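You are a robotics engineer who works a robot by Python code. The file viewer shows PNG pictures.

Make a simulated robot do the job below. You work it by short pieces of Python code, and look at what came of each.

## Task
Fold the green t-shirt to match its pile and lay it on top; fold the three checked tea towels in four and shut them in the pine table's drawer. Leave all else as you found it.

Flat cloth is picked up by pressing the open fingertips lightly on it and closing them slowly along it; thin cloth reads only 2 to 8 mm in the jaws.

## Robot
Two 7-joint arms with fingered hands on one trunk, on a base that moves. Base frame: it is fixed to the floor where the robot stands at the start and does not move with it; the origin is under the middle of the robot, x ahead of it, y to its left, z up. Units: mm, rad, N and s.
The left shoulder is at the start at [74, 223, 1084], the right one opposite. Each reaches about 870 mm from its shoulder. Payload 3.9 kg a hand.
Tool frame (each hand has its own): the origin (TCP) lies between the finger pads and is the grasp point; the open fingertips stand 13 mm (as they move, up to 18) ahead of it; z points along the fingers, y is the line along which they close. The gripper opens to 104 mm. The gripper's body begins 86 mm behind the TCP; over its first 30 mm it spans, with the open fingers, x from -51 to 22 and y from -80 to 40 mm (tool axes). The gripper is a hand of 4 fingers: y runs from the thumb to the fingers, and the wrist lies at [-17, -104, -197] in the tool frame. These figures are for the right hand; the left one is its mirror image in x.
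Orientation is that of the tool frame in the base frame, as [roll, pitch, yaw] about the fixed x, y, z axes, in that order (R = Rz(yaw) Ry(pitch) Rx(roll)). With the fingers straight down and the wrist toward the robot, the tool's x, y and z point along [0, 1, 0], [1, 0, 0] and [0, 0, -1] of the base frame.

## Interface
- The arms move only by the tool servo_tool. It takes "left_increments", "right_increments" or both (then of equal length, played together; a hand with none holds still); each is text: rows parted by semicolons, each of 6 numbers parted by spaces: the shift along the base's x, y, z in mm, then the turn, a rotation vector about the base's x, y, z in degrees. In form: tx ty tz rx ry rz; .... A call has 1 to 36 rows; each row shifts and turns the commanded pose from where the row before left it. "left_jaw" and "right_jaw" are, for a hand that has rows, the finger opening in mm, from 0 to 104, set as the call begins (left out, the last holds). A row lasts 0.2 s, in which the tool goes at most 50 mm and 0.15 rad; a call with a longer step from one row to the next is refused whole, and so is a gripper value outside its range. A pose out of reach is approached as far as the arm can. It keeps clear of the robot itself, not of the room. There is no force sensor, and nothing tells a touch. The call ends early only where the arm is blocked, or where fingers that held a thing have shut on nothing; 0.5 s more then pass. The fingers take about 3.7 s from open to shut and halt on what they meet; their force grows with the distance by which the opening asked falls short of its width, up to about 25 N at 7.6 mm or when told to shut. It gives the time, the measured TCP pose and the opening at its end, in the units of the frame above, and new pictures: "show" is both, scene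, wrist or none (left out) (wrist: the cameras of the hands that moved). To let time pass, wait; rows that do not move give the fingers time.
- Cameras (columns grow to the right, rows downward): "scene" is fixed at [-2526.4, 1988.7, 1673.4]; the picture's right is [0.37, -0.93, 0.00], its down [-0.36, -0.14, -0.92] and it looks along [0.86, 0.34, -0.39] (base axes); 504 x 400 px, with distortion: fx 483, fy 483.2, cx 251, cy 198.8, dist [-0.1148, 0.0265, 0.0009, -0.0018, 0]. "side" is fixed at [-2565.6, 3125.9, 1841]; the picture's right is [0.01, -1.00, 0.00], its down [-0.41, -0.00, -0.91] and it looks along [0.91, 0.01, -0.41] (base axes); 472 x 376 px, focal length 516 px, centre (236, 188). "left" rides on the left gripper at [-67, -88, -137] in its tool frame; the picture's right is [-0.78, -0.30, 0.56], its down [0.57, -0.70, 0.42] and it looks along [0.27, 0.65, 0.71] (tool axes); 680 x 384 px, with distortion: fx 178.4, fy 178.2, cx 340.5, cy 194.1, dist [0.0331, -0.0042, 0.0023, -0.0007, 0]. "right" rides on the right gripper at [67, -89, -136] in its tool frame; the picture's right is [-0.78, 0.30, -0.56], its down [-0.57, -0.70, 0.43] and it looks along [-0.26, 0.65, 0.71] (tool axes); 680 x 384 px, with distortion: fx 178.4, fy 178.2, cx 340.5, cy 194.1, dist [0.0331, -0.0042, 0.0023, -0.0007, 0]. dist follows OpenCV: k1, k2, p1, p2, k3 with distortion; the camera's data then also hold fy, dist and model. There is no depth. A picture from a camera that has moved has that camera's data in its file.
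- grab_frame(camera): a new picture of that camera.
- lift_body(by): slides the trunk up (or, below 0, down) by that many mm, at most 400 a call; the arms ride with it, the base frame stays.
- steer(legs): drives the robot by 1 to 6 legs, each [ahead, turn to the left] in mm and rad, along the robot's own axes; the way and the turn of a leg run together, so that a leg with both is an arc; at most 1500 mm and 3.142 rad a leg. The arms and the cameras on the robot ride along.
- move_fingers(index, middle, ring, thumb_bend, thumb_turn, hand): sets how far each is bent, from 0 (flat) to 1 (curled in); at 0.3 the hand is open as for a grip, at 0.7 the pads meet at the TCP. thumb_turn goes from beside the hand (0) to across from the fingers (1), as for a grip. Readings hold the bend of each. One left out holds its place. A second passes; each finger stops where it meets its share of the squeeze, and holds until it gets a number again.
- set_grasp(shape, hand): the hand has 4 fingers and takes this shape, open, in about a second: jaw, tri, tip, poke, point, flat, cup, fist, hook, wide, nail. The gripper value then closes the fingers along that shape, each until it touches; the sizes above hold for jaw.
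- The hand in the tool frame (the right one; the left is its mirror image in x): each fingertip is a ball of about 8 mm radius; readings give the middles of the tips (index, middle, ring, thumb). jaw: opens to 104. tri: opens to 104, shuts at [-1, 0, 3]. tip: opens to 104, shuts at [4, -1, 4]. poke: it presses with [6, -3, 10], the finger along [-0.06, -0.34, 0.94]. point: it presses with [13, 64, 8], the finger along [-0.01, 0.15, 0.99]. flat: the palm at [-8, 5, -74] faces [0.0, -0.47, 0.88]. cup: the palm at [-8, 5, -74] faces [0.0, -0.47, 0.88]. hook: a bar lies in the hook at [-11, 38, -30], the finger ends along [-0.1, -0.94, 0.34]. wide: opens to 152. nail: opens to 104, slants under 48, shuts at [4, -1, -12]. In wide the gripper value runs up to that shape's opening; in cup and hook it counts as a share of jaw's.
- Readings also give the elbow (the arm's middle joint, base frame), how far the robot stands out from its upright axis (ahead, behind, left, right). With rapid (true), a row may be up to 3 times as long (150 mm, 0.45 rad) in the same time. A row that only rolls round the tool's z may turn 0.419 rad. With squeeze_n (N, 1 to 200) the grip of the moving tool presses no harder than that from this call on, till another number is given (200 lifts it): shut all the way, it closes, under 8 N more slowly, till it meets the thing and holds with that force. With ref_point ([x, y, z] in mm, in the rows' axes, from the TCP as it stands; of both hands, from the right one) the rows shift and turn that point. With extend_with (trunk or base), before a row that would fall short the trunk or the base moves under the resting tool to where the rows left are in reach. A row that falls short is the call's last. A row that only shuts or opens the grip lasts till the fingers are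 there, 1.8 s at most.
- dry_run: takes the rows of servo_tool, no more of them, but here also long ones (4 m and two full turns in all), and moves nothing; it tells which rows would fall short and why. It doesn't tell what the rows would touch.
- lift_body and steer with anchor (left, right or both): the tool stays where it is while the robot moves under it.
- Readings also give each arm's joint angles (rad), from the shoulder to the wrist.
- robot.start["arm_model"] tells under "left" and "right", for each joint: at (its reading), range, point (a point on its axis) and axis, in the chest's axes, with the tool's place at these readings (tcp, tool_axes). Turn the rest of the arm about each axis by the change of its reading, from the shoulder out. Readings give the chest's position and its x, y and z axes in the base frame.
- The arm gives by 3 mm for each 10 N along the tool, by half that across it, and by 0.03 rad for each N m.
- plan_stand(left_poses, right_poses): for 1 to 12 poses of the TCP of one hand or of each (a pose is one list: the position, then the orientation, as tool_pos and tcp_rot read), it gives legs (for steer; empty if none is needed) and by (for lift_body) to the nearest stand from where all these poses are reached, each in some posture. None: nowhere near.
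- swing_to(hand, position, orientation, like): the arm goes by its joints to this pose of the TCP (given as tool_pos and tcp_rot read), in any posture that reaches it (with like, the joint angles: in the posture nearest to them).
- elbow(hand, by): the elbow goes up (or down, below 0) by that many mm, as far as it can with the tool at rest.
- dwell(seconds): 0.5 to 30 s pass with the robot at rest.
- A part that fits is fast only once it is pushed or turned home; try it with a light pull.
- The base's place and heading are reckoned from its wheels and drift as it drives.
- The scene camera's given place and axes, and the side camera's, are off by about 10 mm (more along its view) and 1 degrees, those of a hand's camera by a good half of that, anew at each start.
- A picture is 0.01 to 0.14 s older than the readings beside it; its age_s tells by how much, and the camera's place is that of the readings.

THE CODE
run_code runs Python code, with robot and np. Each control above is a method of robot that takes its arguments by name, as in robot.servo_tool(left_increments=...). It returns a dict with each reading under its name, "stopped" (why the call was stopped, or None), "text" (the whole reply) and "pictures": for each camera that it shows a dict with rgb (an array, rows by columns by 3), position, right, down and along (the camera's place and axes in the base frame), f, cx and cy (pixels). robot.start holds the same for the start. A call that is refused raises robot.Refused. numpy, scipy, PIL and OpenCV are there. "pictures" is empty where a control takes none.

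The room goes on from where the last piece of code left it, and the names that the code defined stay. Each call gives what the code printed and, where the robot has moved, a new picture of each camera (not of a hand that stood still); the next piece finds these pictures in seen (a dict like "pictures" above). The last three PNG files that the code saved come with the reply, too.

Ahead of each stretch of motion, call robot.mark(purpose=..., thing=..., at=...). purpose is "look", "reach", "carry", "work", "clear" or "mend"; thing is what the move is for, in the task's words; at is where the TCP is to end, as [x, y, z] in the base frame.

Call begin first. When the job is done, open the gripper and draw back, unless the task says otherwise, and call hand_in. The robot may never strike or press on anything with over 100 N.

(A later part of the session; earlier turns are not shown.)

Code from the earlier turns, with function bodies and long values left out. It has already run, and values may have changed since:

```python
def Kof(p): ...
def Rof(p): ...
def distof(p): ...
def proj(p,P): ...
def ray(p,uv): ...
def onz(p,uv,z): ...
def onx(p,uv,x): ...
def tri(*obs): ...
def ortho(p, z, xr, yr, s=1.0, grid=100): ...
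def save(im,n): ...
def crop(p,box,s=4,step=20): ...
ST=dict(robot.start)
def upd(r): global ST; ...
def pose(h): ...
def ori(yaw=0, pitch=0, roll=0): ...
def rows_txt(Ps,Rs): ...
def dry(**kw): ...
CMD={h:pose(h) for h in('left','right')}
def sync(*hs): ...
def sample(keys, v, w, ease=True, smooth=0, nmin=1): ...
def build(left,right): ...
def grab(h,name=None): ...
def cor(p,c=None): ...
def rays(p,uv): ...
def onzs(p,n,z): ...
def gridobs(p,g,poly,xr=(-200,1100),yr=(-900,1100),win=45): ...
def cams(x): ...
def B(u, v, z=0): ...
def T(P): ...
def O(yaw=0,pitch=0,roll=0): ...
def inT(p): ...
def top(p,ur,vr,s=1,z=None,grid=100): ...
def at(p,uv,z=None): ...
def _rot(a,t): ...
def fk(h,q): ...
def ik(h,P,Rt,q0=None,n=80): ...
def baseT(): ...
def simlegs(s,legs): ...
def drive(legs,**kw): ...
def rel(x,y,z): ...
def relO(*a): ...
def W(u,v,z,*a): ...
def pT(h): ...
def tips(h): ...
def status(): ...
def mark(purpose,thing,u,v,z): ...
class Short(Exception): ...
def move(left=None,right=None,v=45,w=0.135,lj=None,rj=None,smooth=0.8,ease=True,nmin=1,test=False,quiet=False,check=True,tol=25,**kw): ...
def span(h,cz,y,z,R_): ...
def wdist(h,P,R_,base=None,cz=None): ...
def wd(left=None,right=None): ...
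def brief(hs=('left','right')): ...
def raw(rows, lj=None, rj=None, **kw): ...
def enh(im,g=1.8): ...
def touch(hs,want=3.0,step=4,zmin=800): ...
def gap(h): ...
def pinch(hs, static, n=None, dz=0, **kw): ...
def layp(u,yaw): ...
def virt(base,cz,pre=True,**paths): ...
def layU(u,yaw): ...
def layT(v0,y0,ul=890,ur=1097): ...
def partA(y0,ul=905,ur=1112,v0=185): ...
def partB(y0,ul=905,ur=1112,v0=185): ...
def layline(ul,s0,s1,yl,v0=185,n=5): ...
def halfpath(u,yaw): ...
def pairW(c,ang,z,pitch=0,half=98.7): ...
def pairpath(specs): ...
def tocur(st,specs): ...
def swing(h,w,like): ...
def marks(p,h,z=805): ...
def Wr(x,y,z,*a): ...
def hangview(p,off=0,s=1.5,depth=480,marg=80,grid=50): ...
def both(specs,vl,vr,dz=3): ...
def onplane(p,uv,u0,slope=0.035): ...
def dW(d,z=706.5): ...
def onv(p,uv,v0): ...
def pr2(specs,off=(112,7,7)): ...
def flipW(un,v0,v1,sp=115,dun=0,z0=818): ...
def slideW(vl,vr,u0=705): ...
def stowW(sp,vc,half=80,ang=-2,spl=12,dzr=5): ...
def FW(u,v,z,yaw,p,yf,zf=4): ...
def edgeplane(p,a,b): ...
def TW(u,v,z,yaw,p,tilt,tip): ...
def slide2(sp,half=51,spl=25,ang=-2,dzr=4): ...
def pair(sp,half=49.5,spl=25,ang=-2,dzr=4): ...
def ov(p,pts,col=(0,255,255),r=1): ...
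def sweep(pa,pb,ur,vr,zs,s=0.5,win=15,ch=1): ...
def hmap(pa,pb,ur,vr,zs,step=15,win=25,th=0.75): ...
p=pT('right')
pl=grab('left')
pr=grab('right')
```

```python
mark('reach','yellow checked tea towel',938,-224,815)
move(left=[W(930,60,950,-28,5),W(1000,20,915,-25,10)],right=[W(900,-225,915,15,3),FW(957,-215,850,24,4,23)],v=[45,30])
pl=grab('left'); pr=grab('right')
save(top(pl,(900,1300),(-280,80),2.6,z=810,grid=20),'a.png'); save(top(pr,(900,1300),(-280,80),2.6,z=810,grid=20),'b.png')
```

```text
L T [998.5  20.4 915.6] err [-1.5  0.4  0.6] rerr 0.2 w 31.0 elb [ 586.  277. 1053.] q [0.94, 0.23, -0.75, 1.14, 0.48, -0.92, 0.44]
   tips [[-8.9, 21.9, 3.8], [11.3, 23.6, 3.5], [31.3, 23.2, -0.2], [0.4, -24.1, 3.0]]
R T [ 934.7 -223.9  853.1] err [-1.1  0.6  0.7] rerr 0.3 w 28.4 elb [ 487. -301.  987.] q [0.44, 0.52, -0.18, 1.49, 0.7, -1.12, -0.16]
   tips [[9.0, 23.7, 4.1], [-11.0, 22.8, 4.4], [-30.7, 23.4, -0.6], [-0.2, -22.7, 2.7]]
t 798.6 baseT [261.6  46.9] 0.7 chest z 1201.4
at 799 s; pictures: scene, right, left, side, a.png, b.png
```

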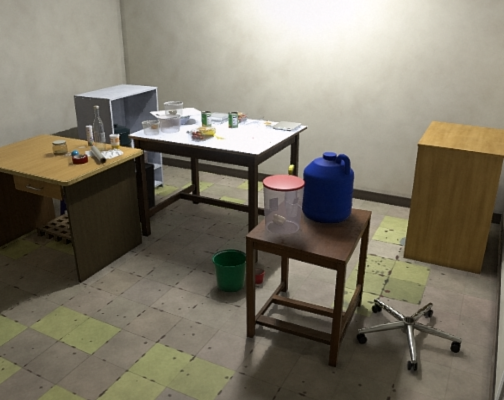

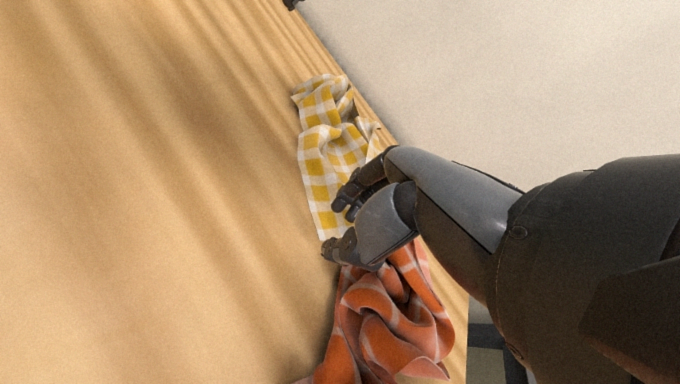

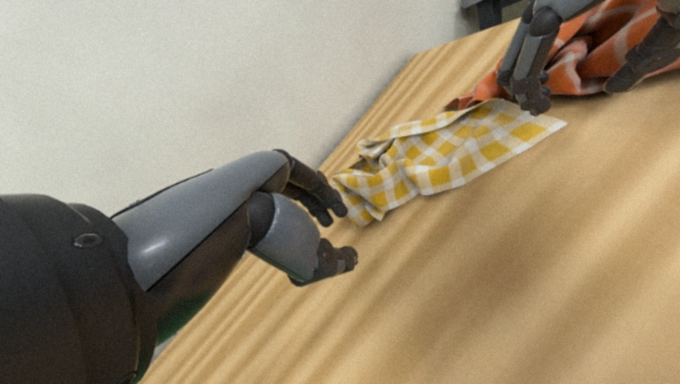

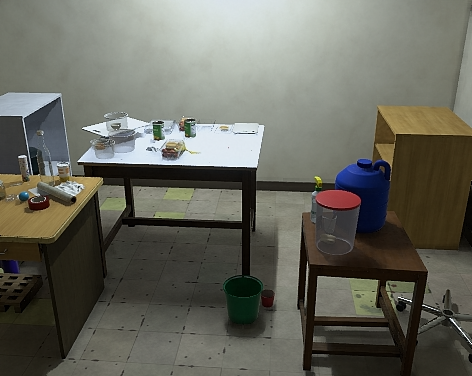

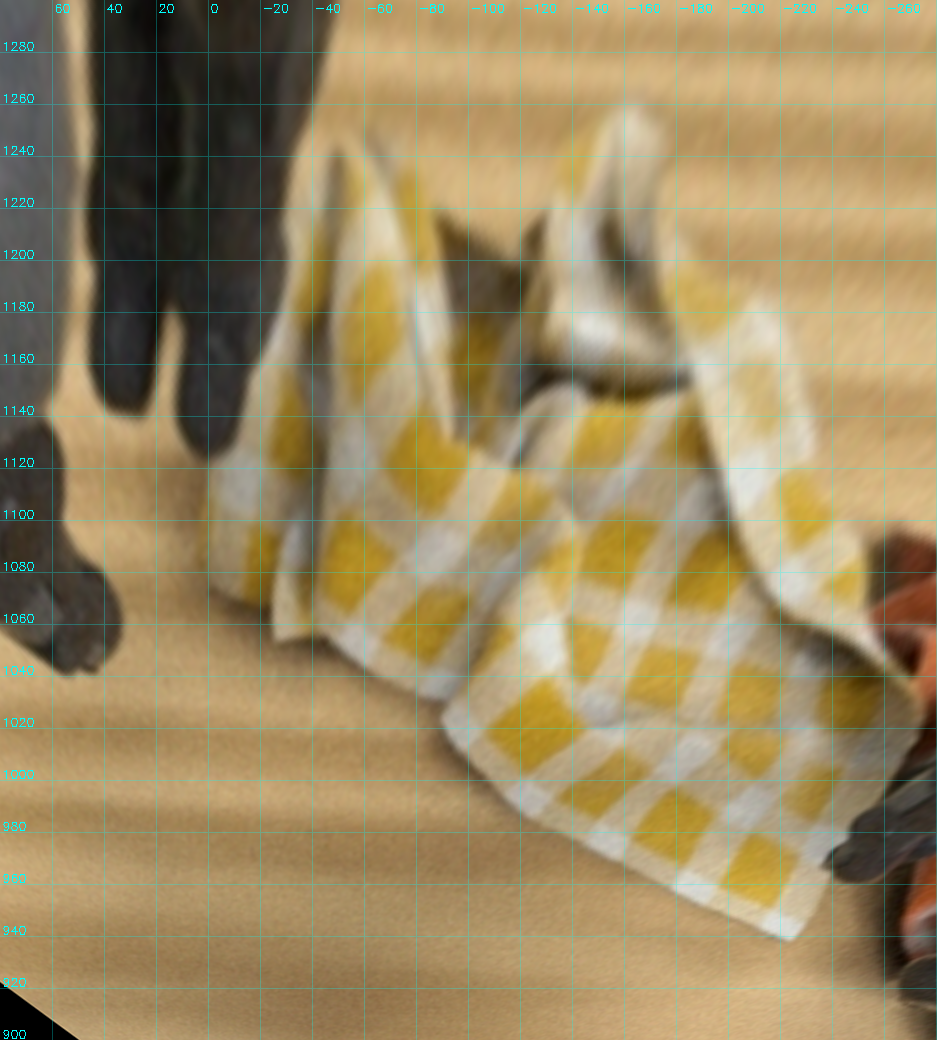

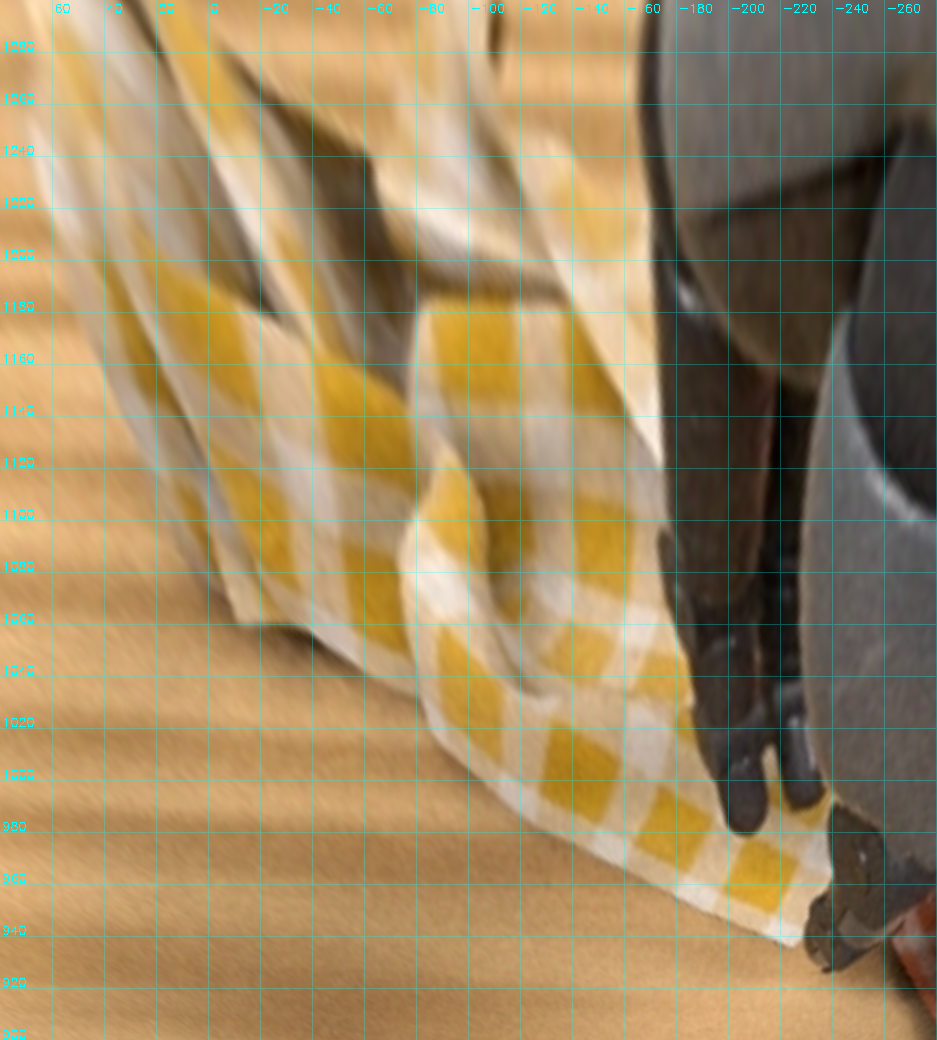

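```python
save(crop(dict(pl,rgb=enh(pl['rgb'],0.9)),(325,125,475,235),8),'a.png'); save(crop(dict(pr,rgb=enh(pr['rgb'],0.9)),(275,65,385,175),9),'b.png')
print(tri((inT(pl),(381,221)),(inT(pr),(290,96))), tri((inT(pl),(420,195)),(inT(pr),(299,140))))
```

```text
(array([1043.7,  -24.4,  821.5]), array([0.6, 0.6])) (array([1027.1,  -89.4,  800.7]), array([4.1, 4.1]))
at 799 s; pictures: a.png, b.png
```

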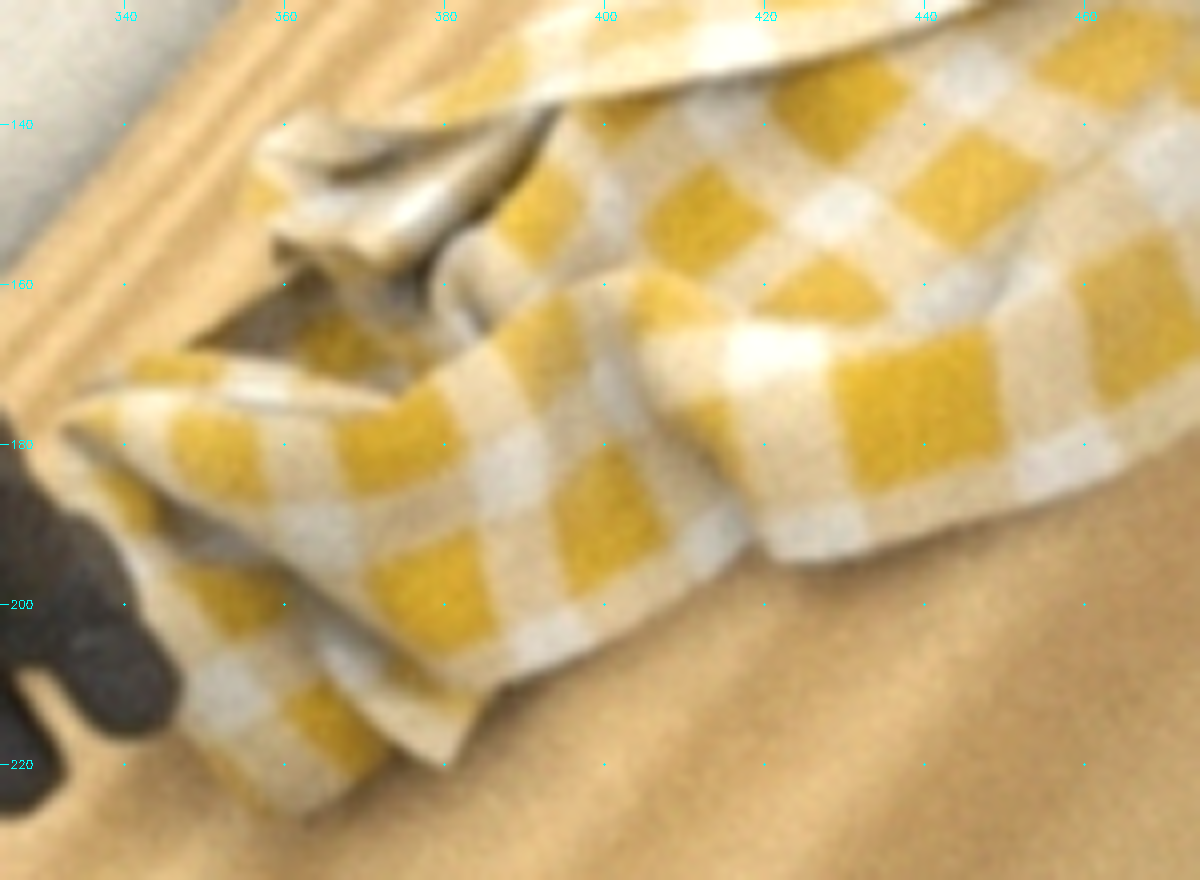

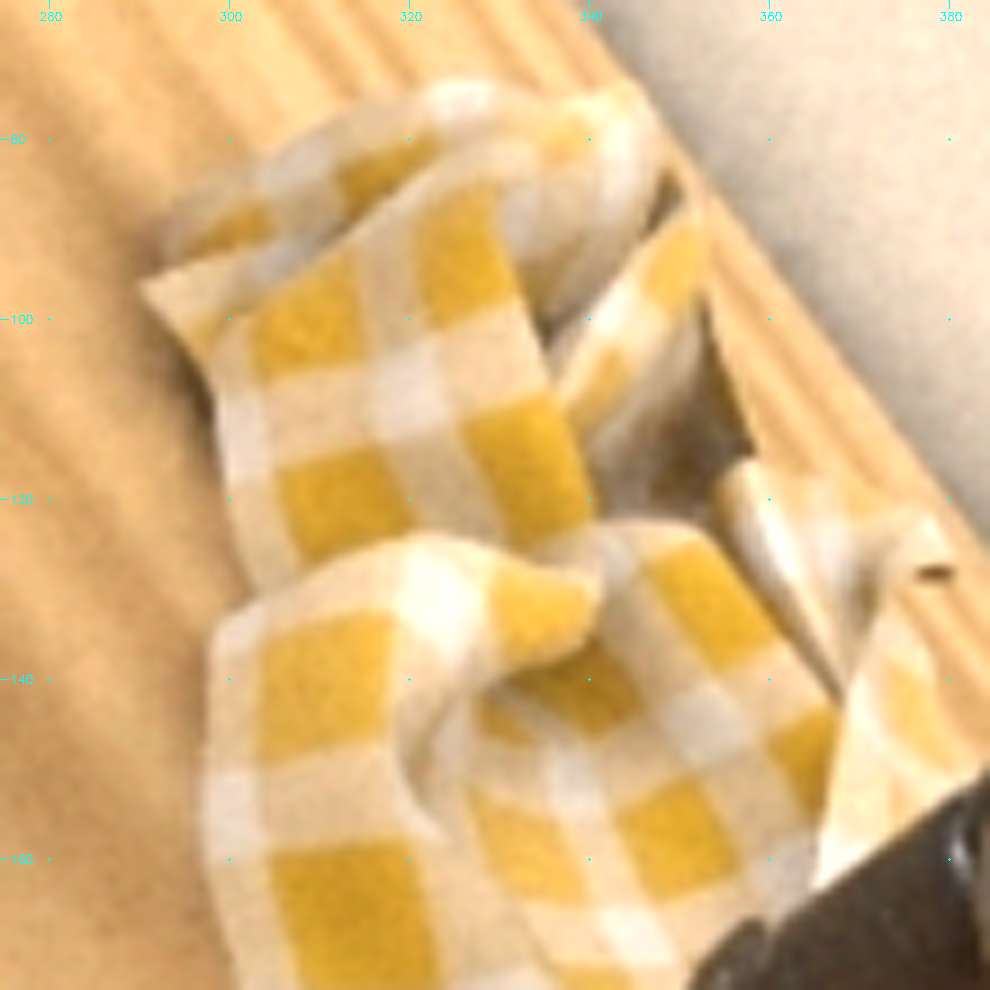

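```python
mark('reach','yellow checked tea towel',1047,-27,815)
move(left=[FW(1050,-22,880,-38,8,23),FW(1060,-40,852,-45,8,23)],right=[FW(959,-214,838,24,4,23),FW(959,-214,824,24,4,23)],v=[25,14])
pl=grab('left'); pr=grab('right')
save(crop(marks(pl,'left',z=808),(290,130,470,300),6),'a.png'); save(crop(marks(pr,'right',z=806),(240,60,420,300),5),'b.png')
print(np.round(tips('left')),np.round(tips('right')))
```

```text
Traceback (most recent call last):
  File "code298", line 2, in <module>
    move(left=[FW(1050,-22,880,-38,8,23),FW(1060,-40,852,-45,8,23)],right=[FW(959,-214,838,24,4,23),FW(959,-214,824,24,4,23)],v=[25,14])
    ~~~~^^^^^^^^^^^^^^^^^^^^^^^^^^^^^^^^^^^^^^^^^^^^^^^^^^^^^^^^^^^^^^^^^^^^^^^^^^^^^^^^^^^^^^^^^^^^^^^^^^^^^^^^^^^^^^^^^^^^^^^^^^^^^^^^
  File "code20", line 12, in move
    if not ok: raise Short(msg)
               ^^^^^^^^^^^^^^^^
Short: left hand would fall short: row 5, 6 (row 5: the arm is stretched; short by 12.0 mm and 0.035 rad; the last pose is in reach with the trunk moved by -150.0 mm; with extend_with the robot looks for a place from which the rows are in reach)
at 799 s; pictures: scene, side
```

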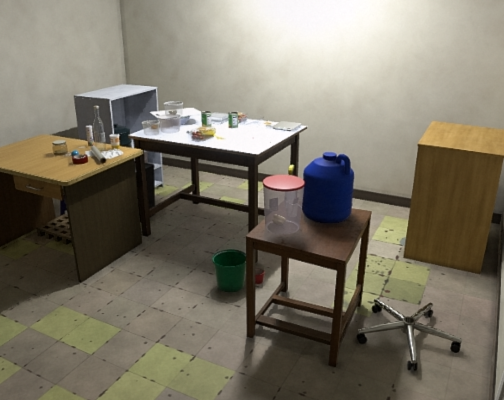

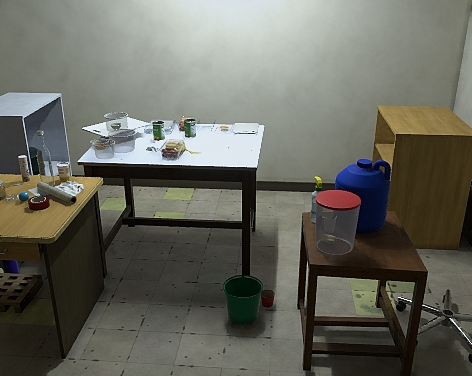

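```python
for yaw,p in ((-40,20),(-40,28),(-30,22),(-45,32)):
    print(yaw,p,end=' '); move(left=[FW(1060,-40,852,yaw,p,23),FW(1062,-40,822,yaw,p,23)],test=True)
```

```text
-40 20 5 rows: left hand would fall short: row 4, 5 (row 4: the arm is stretched; short by 10.0 mm and 0.017 rad; the last pose is in reach with the trunk moved by -50.0 mm; with extend_with the robot looks for a place from which the rows are in reach)
-40 28 6 rows: left hand would fall short: row 5, 6 (row 5: the arm is stretched; short by 5.0 mm and 0.0 rad; the last pose is in reach with the trunk moved by -50.0 mm; with extend_with the robot looks for a place from which the rows are in reach)
-30 22 5 rows: every row is in reach
-45 32 7 rows: left hand would fall short: row 6, 7 (row 6: the arm is stretched; short by 17.0 mm and 0.035 rad; the last pose is in reach with the trunk moved by -50.0 mm; with extend_with the robot looks for a place from which the rows are in reach)
at 799 s; pictures: scene, side
```

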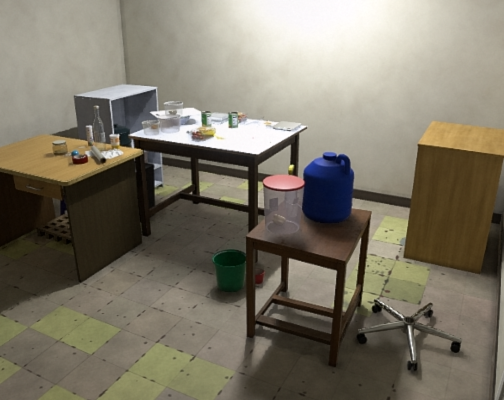

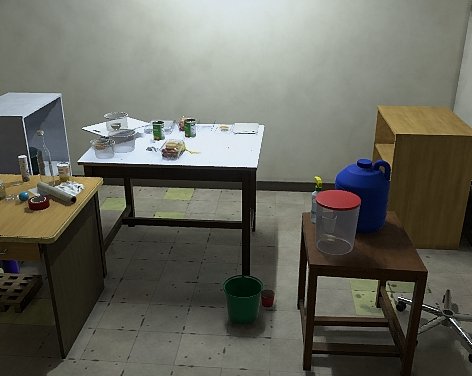

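```python
move(left=[FW(1050,-22,885,-28,17,23),FW(1060,-36,858,-30,22,23)],right=[FW(959,-214,838,24,4,23),FW(959,-214,824,24,4,23)],v=[25,14])
pl=grab('left'); pr=grab('right')
save(crop(marks(pl,'left',z=808),(290,130,470,300),6),'a.png'); save(crop(marks(pr,'right',z=806),(240,60,420,300),5),'b.png')
print(np.round(tips('left')),np.round(tips('right')))
```

```text
L T [1039.3  -24.7  853.9] err [-0.9 -0.1  0.8] rerr 0.2 w 31.0 elb [ 585.  215. 1061.] q [1.01, 0.03, -0.81, 0.65, 0.47, -0.38, 0.36]
   tips [[-8.9, 21.9, 3.8], [11.3, 23.6, 3.5], [31.3, 23.2, -0.2], [0.4, -24.1, 3.0]]
R T [ 936.2 -224.1  826.7] err [-1.6 -0.6  0.3] rerr 0.3 w 28.4 elb [ 486. -296.  983.] q [0.43, 0.5, -0.2, 1.43, 0.69, -1.05, -0.19]
   tips [[9.0, 23.7, 4.1], [-11.0, 22.8, 4.4], [-30.7, 23.4, -0.6], [-0.2, -22.7, 2.7]]
t 800.2 baseT [261.6  46.9] 0.7 chest z 1201.4
[[1054.  -43.  859.]
 [1065.  -26.  860.]
 [1073.   -8.  863.]
 [1021.  -14.  842.]] [[ 954. -206.  824.]
 [ 962. -225.  824.]
 [ 970. -243.  829.]
 [ 916. -233.  822.]]
at 800 s; pictures: scene, right, left, side, a.png, b.png
```

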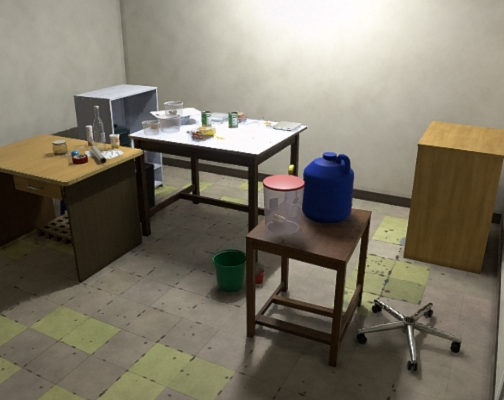

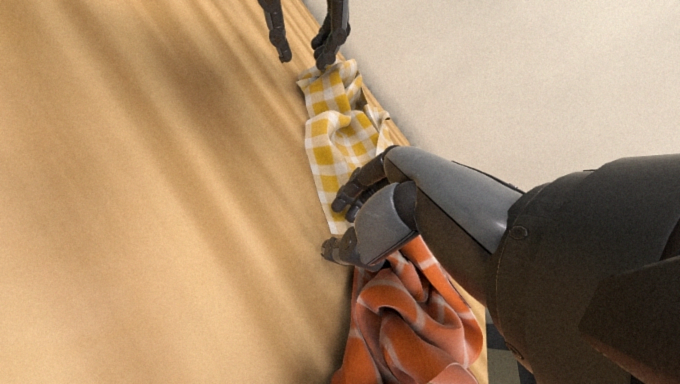

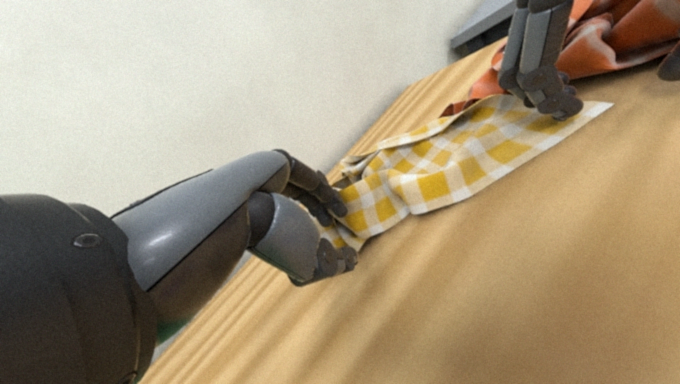

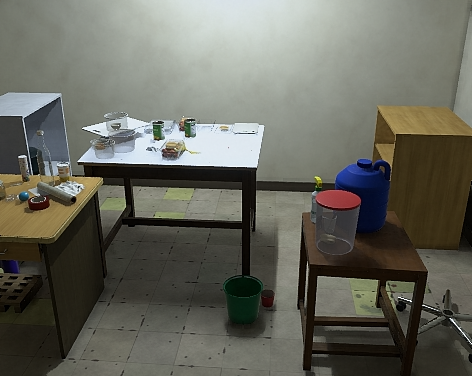

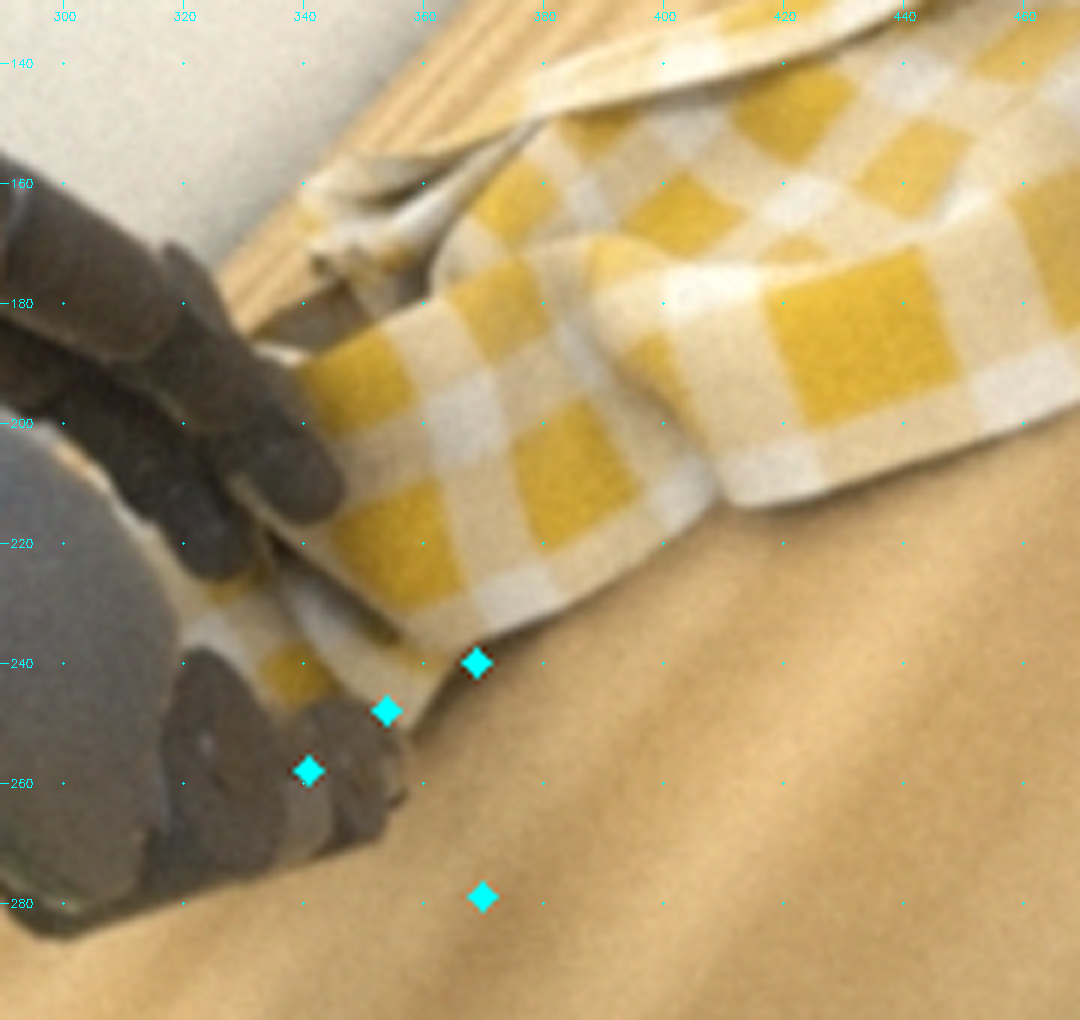

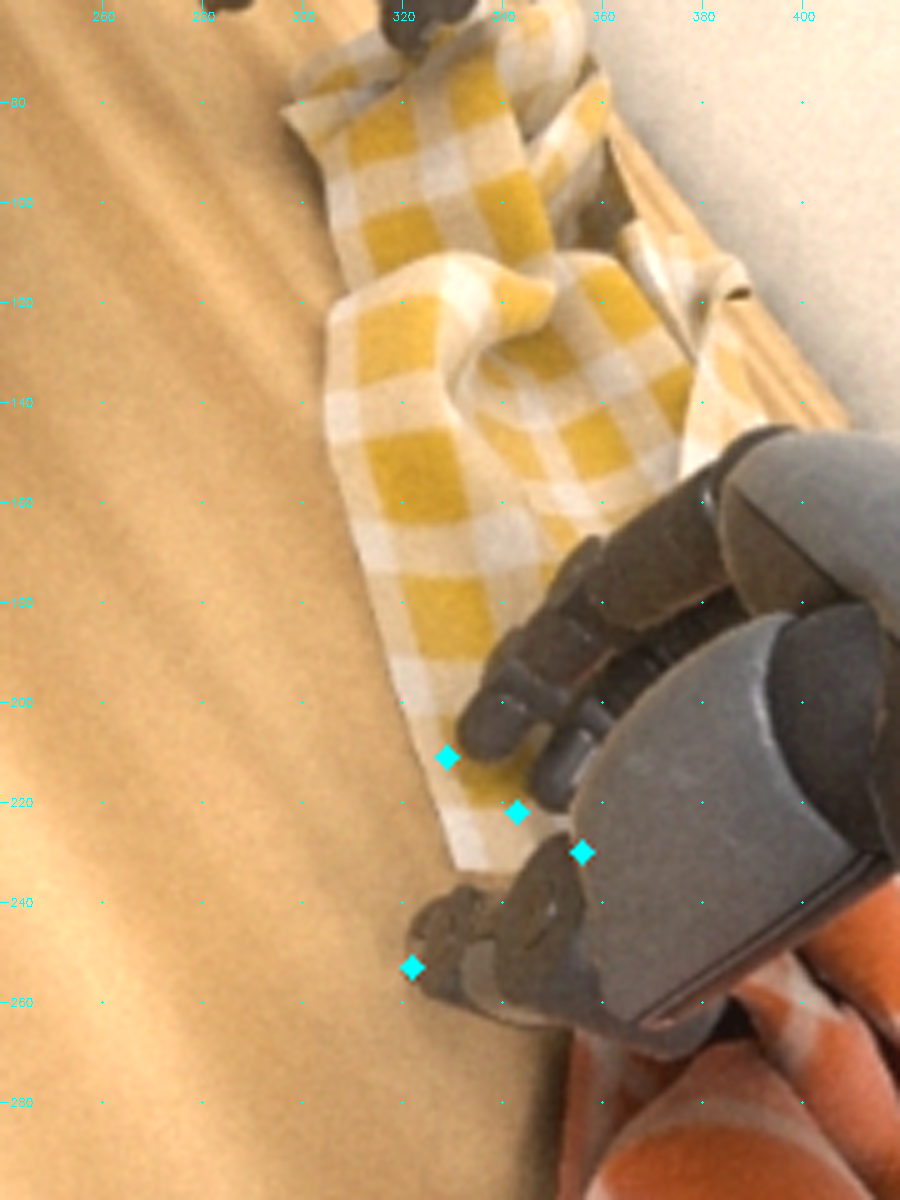

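```python
for a,b in (((358,252),(296,82)),((378,236),(305,97)),((364,238),(304,90)),((356,220),(316,85)),((343,232),(313,78)),((366,200),(328,96))):
    print(tri((inT(pl),a),(inT(pr),b)))
```

```text
(array([1044.1,  -25.3,  819.7]), array([0.9, 0.9]))
(array([1040.2,  -51.2,  816.9]), array([2.4, 2.4]))
(array([1048.3,  -40.3,  820.3]), array([0.3, 0.3]))
(array([1055.4,  -49.1,  837.2]), array([0.1, 0.1]))
(array([1066.6,  -31.2,  833.9]), array([0.7, 0.7]))
(array([1057.6,  -73. ,  841.1]), array([0.8, 0.8]))
at 800 s; pictures: none, as the robot has not moved
```

```python
def pinch(hs,static,n=None,dz=0,level=True,**kw):
    # close so that the 'thumb' or 'fingers' side stays put; the lower tip keeps its height
    wmax=max(ST[h+'_width'] for h in hs); n=n or int(np.ceil(wmax/5.6)); rows={}
    for h in hs:
        y=T(CMD[h][1].apply([0,1,0])); sz=abs(y[2]); y[2]=0
        s={'thumb':-1,'fingers':1,None:0}[static[h] if isinstance(static,dict) else static]
        m=int(round(ST[h+'_width']/5.6))
        rows[h]=[tuple((y*2.8*s+np.array([0,0,-2.8*sz*level]))*(i<m)+np.array([0,0,dz*(i==0)])) for i in range(n+2)]
    raw(rows,lj=0 if 'left' in hs else None,rj=0 if 'right' in hs else None,**kw)
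    brief(hs); print('gap',{h:gap(h) for h in hs})
Lw=[FW(1063,-40,850,-28,20,26),FW(1063,-40,833,-28,20,26)]
if move(left=Lw+[FW(1066,-42,812,-28,20,8)],test=True):
    move(left=Lw,right=[FW(960,-212,820,24,4,23),FW(960,-212,816,24,4,23)],lj=37,v=8,quiet=True)
    touch(['left','right'],want=3.5)
    print(np.round(tips('left')),np.round(tips('right')))
    pl=grab('left'); save(crop(pl,(290,130,470,300),6),'a.png')
```

```text
2 rows: left hand would fall short: row 2 (row 2: the arm is stretched; short by 25.0 mm and 0.0 rad; the last pose is in reach with the trunk moved by -50.0 mm; with extend_with the robot looks for a place from which the rows are in reach)
at 800 s; pictures: scene, side
```

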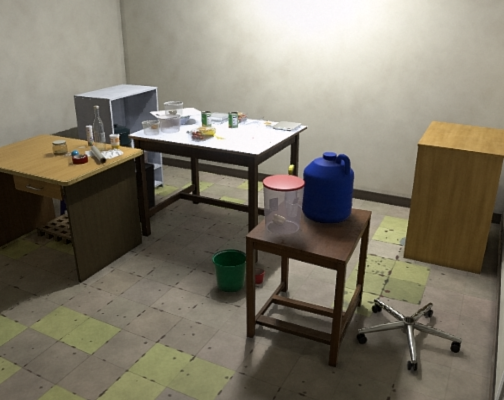

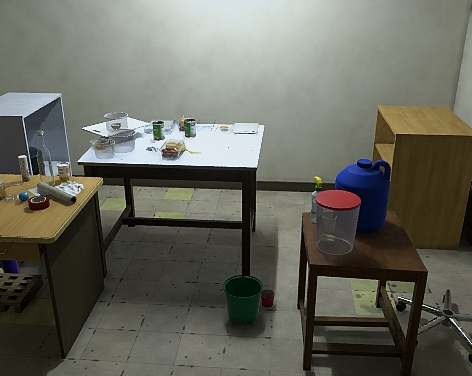

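```python
upd(robot.lift_body(by=-60,anchor='both')); sync(); print(ST['chest position'][2])
Lw=[FW(1063,-40,850,-30,19,26),FW(1063,-40,830,-32,16,26)]
if move(left=Lw+[FW(1066,-42,812,-32,16,8)],test=True):
    move(left=Lw,right=[FW(960,-212,820,24,4,23),FW(960,-212,816,24,4,23)],lj=37,v=8,quiet=True)
    touch(['left','right'],want=3.5)
    print(np.round(tips('left')),np.round(tips('right')))
    pl=grab('left'); save(crop(pl,(290,130,470,300),6),'a.png')
```

```text
1143.7
3 rows: left hand would fall short: row 3 (row 3: the arm is stretched; short by 12.0 mm and 0.0 rad; the last pose is in reach with the trunk moved by -50.0 mm; with extend_with the robot looks for a place from which the rows are in reach)
at 802 s; pictures: scene, side
```

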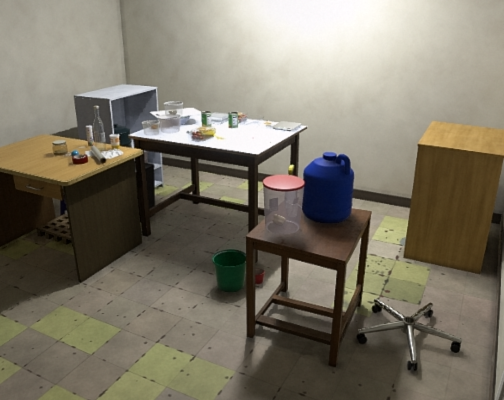

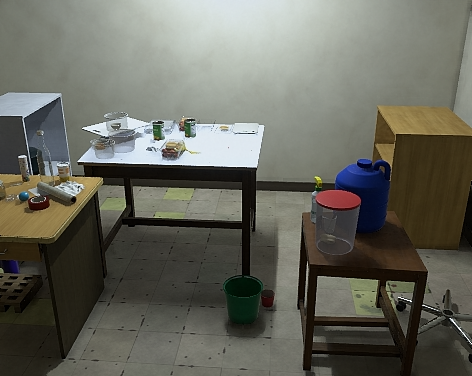

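```python
for yaw,p in ((-28,20),(-28,24),(-22,18),(-22,22),(-15,16),(-30,28)):
    print(yaw,p,end=' '); move(left=[FW(1063,-40,850,yaw,p,26),FW(1063,-40,830,yaw,p,26),FW(1064,-41,813,yaw,p,8)],test=True)
```

```text
-28 20 2 rows: every row is in reach
-28 24 2 rows: every row is in reach
-22 18 4 rows: every row is in reach
-22 22 3 rows: every row is in reach
-15 16 5 rows: every row is in reach
-30 28 3 rows: every row is in reach
at 802 s; pictures: scene, side
```

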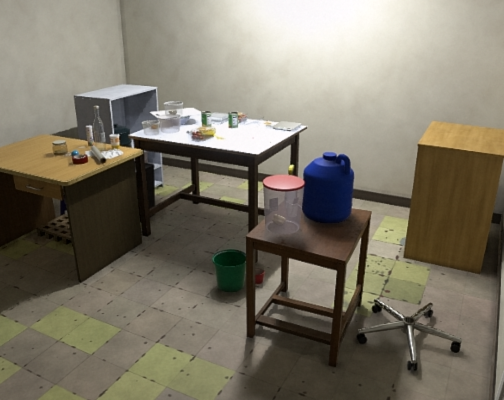

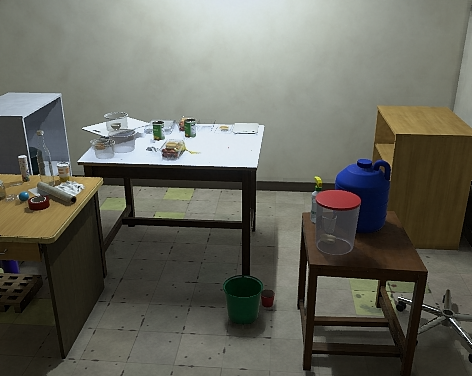

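```python
Lw=[FW(1063,-40,850,-27,22,26),FW(1063,-40,834,-26,22,26)]
move(left=Lw,right=[FW(960,-212,820,24,4,23),FW(960,-212,816,24,4,23)],lj=37,v=8,quiet=True)
touch(['left','right'],want=3.5)
print(np.round(tips('left')),np.round(tips('right')))
pl=grab('left'); pr=grab('right'); save(crop(pl,(290,130,470,300),6),'a.png'); save(crop(pr,(250,20,400,170),6),'b.png')
```

```text
L cmd z 820.0 err [-1.   0.2  2.4] rot [-0.2 -0.1 -0.2] w 37.1 tips [[-9.2, 26.5, 4.0], [10.7, 26.4, 2.8], [32.4, 25.8, 0.3], [0.4, -26.4, 2.7]] [0.56, 0.56, 0.56, 0.56, 1.0]
R cmd z 818.4 err [-0.2 -0.1  2.4] rot [0.1 0.1 0. ] w 30.2 tips [[9.0, 23.7, 4.1], [-11.0, 22.8, 4.4], [-30.7, 23.4, -0.6], [0.1, -24.1, 3.3]] [0.58, 0.59, 0.58, 0.58, 1.0]
[[1058.  -48.  829.]
 [1067.  -30.  830.]
 [1075.  -10.  832.]
 [1018.  -18.  810.]] [[ 957. -204.  818.]
 [ 964. -222.  818.]
 [ 972. -240.  823.]
 [ 917. -231.  816.]]
at 804 s; pictures: scene, right, left, side, a.png, b.png
```

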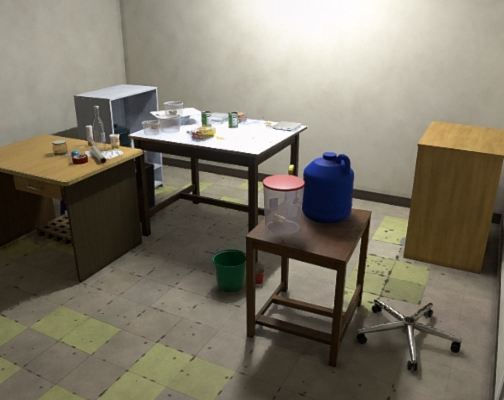

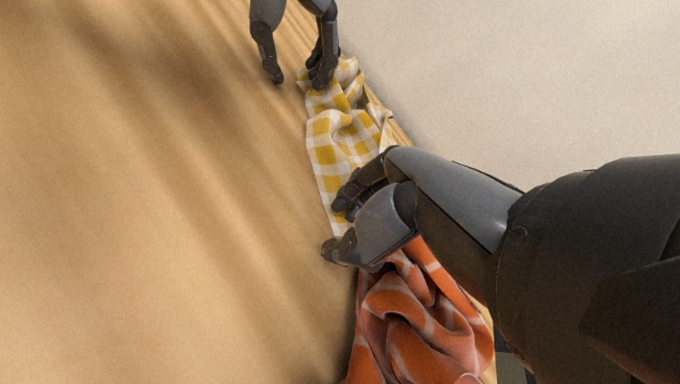

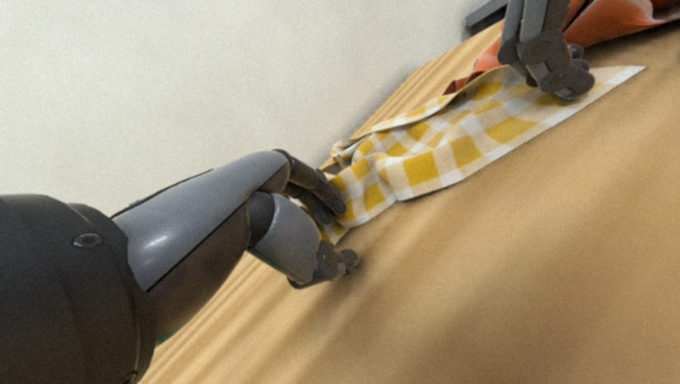

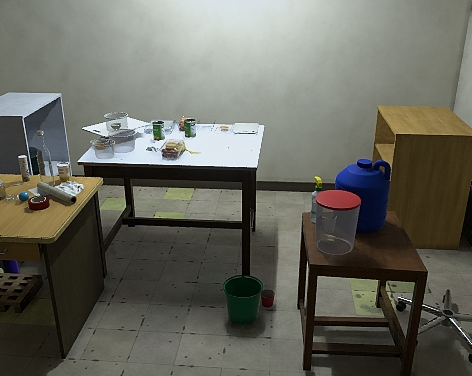

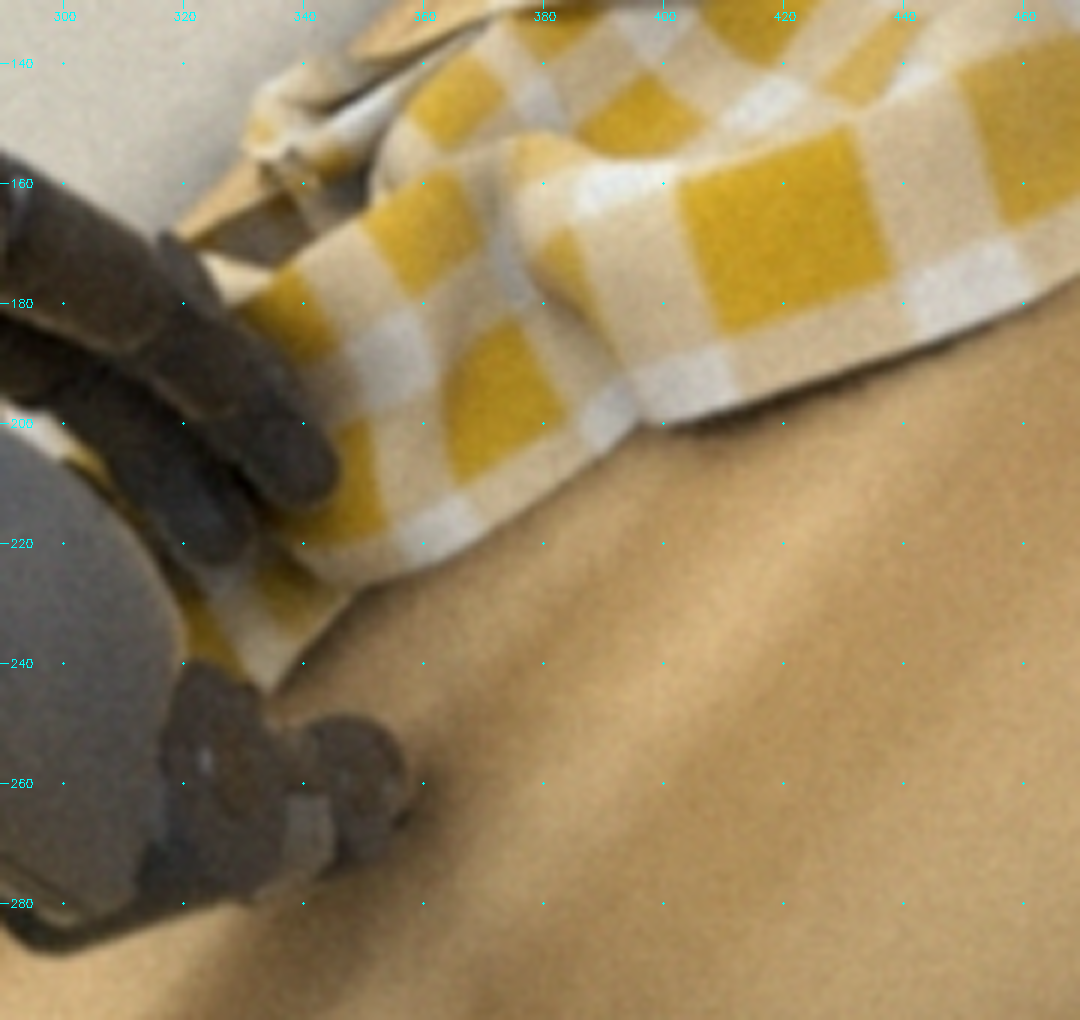

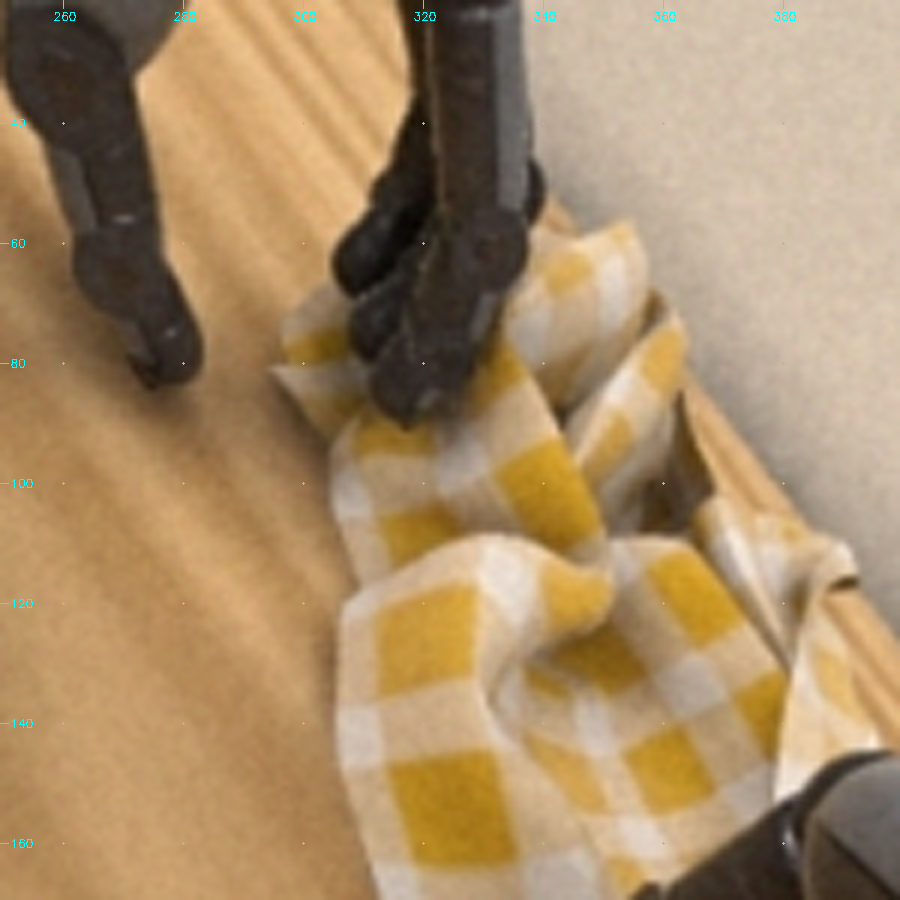

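```python
touch(['right'],want=4.2)
pinch(['right'],static='fingers')
mark('work','yellow checked tea towel',860,-260,900)
p=pT('right')
Lw=FW(1055,-20,868,-24,22,26)
move(left=[Lw,Lw,Lw],right=[W(p[0]-6,p[1]-2,845,24,4),W(p[0]-40,p[1]-20,885,22,6),W(p[0]-85,p[1]-45,905,20,8)],v=[12,22,22])
pl=grab('left'); pr=grab('right'); save(crop(pl,(280,40,620,300),4),'a.png'); save(crop(pr,(220,20,440,300),4),'b.png')
```

```text
R cmd z 816.1 err [-0.3 -0.2  4.6] rot [ 0.1 -0.1  0. ] w 30.7 tips [[9.0, 23.7, 4.1], [-11.0, 22.8, 4.4], [-30.7, 23.4, -0.6], [0.1, -24.1, 3.3]] [0.58, 0.59, 0.58, 0.58, 1.0]
R cmd z 815.1 err [-1.8  0.3  6.3] rot [ 0.1  0.1 -0.1] w 0.0 tips [[6.5, 2.8, 4.1], [-10.8, 0.9, 4.2], [-29.1, 0.0, 1.7], [-0.7, -8.0, 3.7]] [0.7, 0.71, 0.72, 0.7, 1.0]
gap {'right': (10.8, 8.9)}
L T [1032.    -9.5  861.3] err [ 0.4  0.1 -0.7] rerr 0.4 w 38.3 elb [581. 250. 989.] q [0.93, 0.14, -0.74, 0.99, 0.26, -0.64, 0.55]
   tips [[-9.2, 26.5, 4.0], [10.7, 26.4, 2.8], [32.4, 25.8, 0.3], [0.2, -27.4, 3.7]]
R T [ 864.2 -260.5  904.3] err [-0.5 -0.  -0.7] rerr 0.4 w 0.0 elb [ 435. -339.  925.] q [0.26, 0.62, 0.03, 1.95, 0.75, -1.34, -0.03]
   tips [[7.2, 4.8, 4.1], [-11.4, 4.5, 3.9], [-29.6, 4.4, 1.6], [-0.5, -5.2, 3.3]]
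t 809.6 baseT [261.6  46.9] 0.7 chest z 1143.7
at 810 s; pictures: scene, right, left, side, a.png, b.png
```

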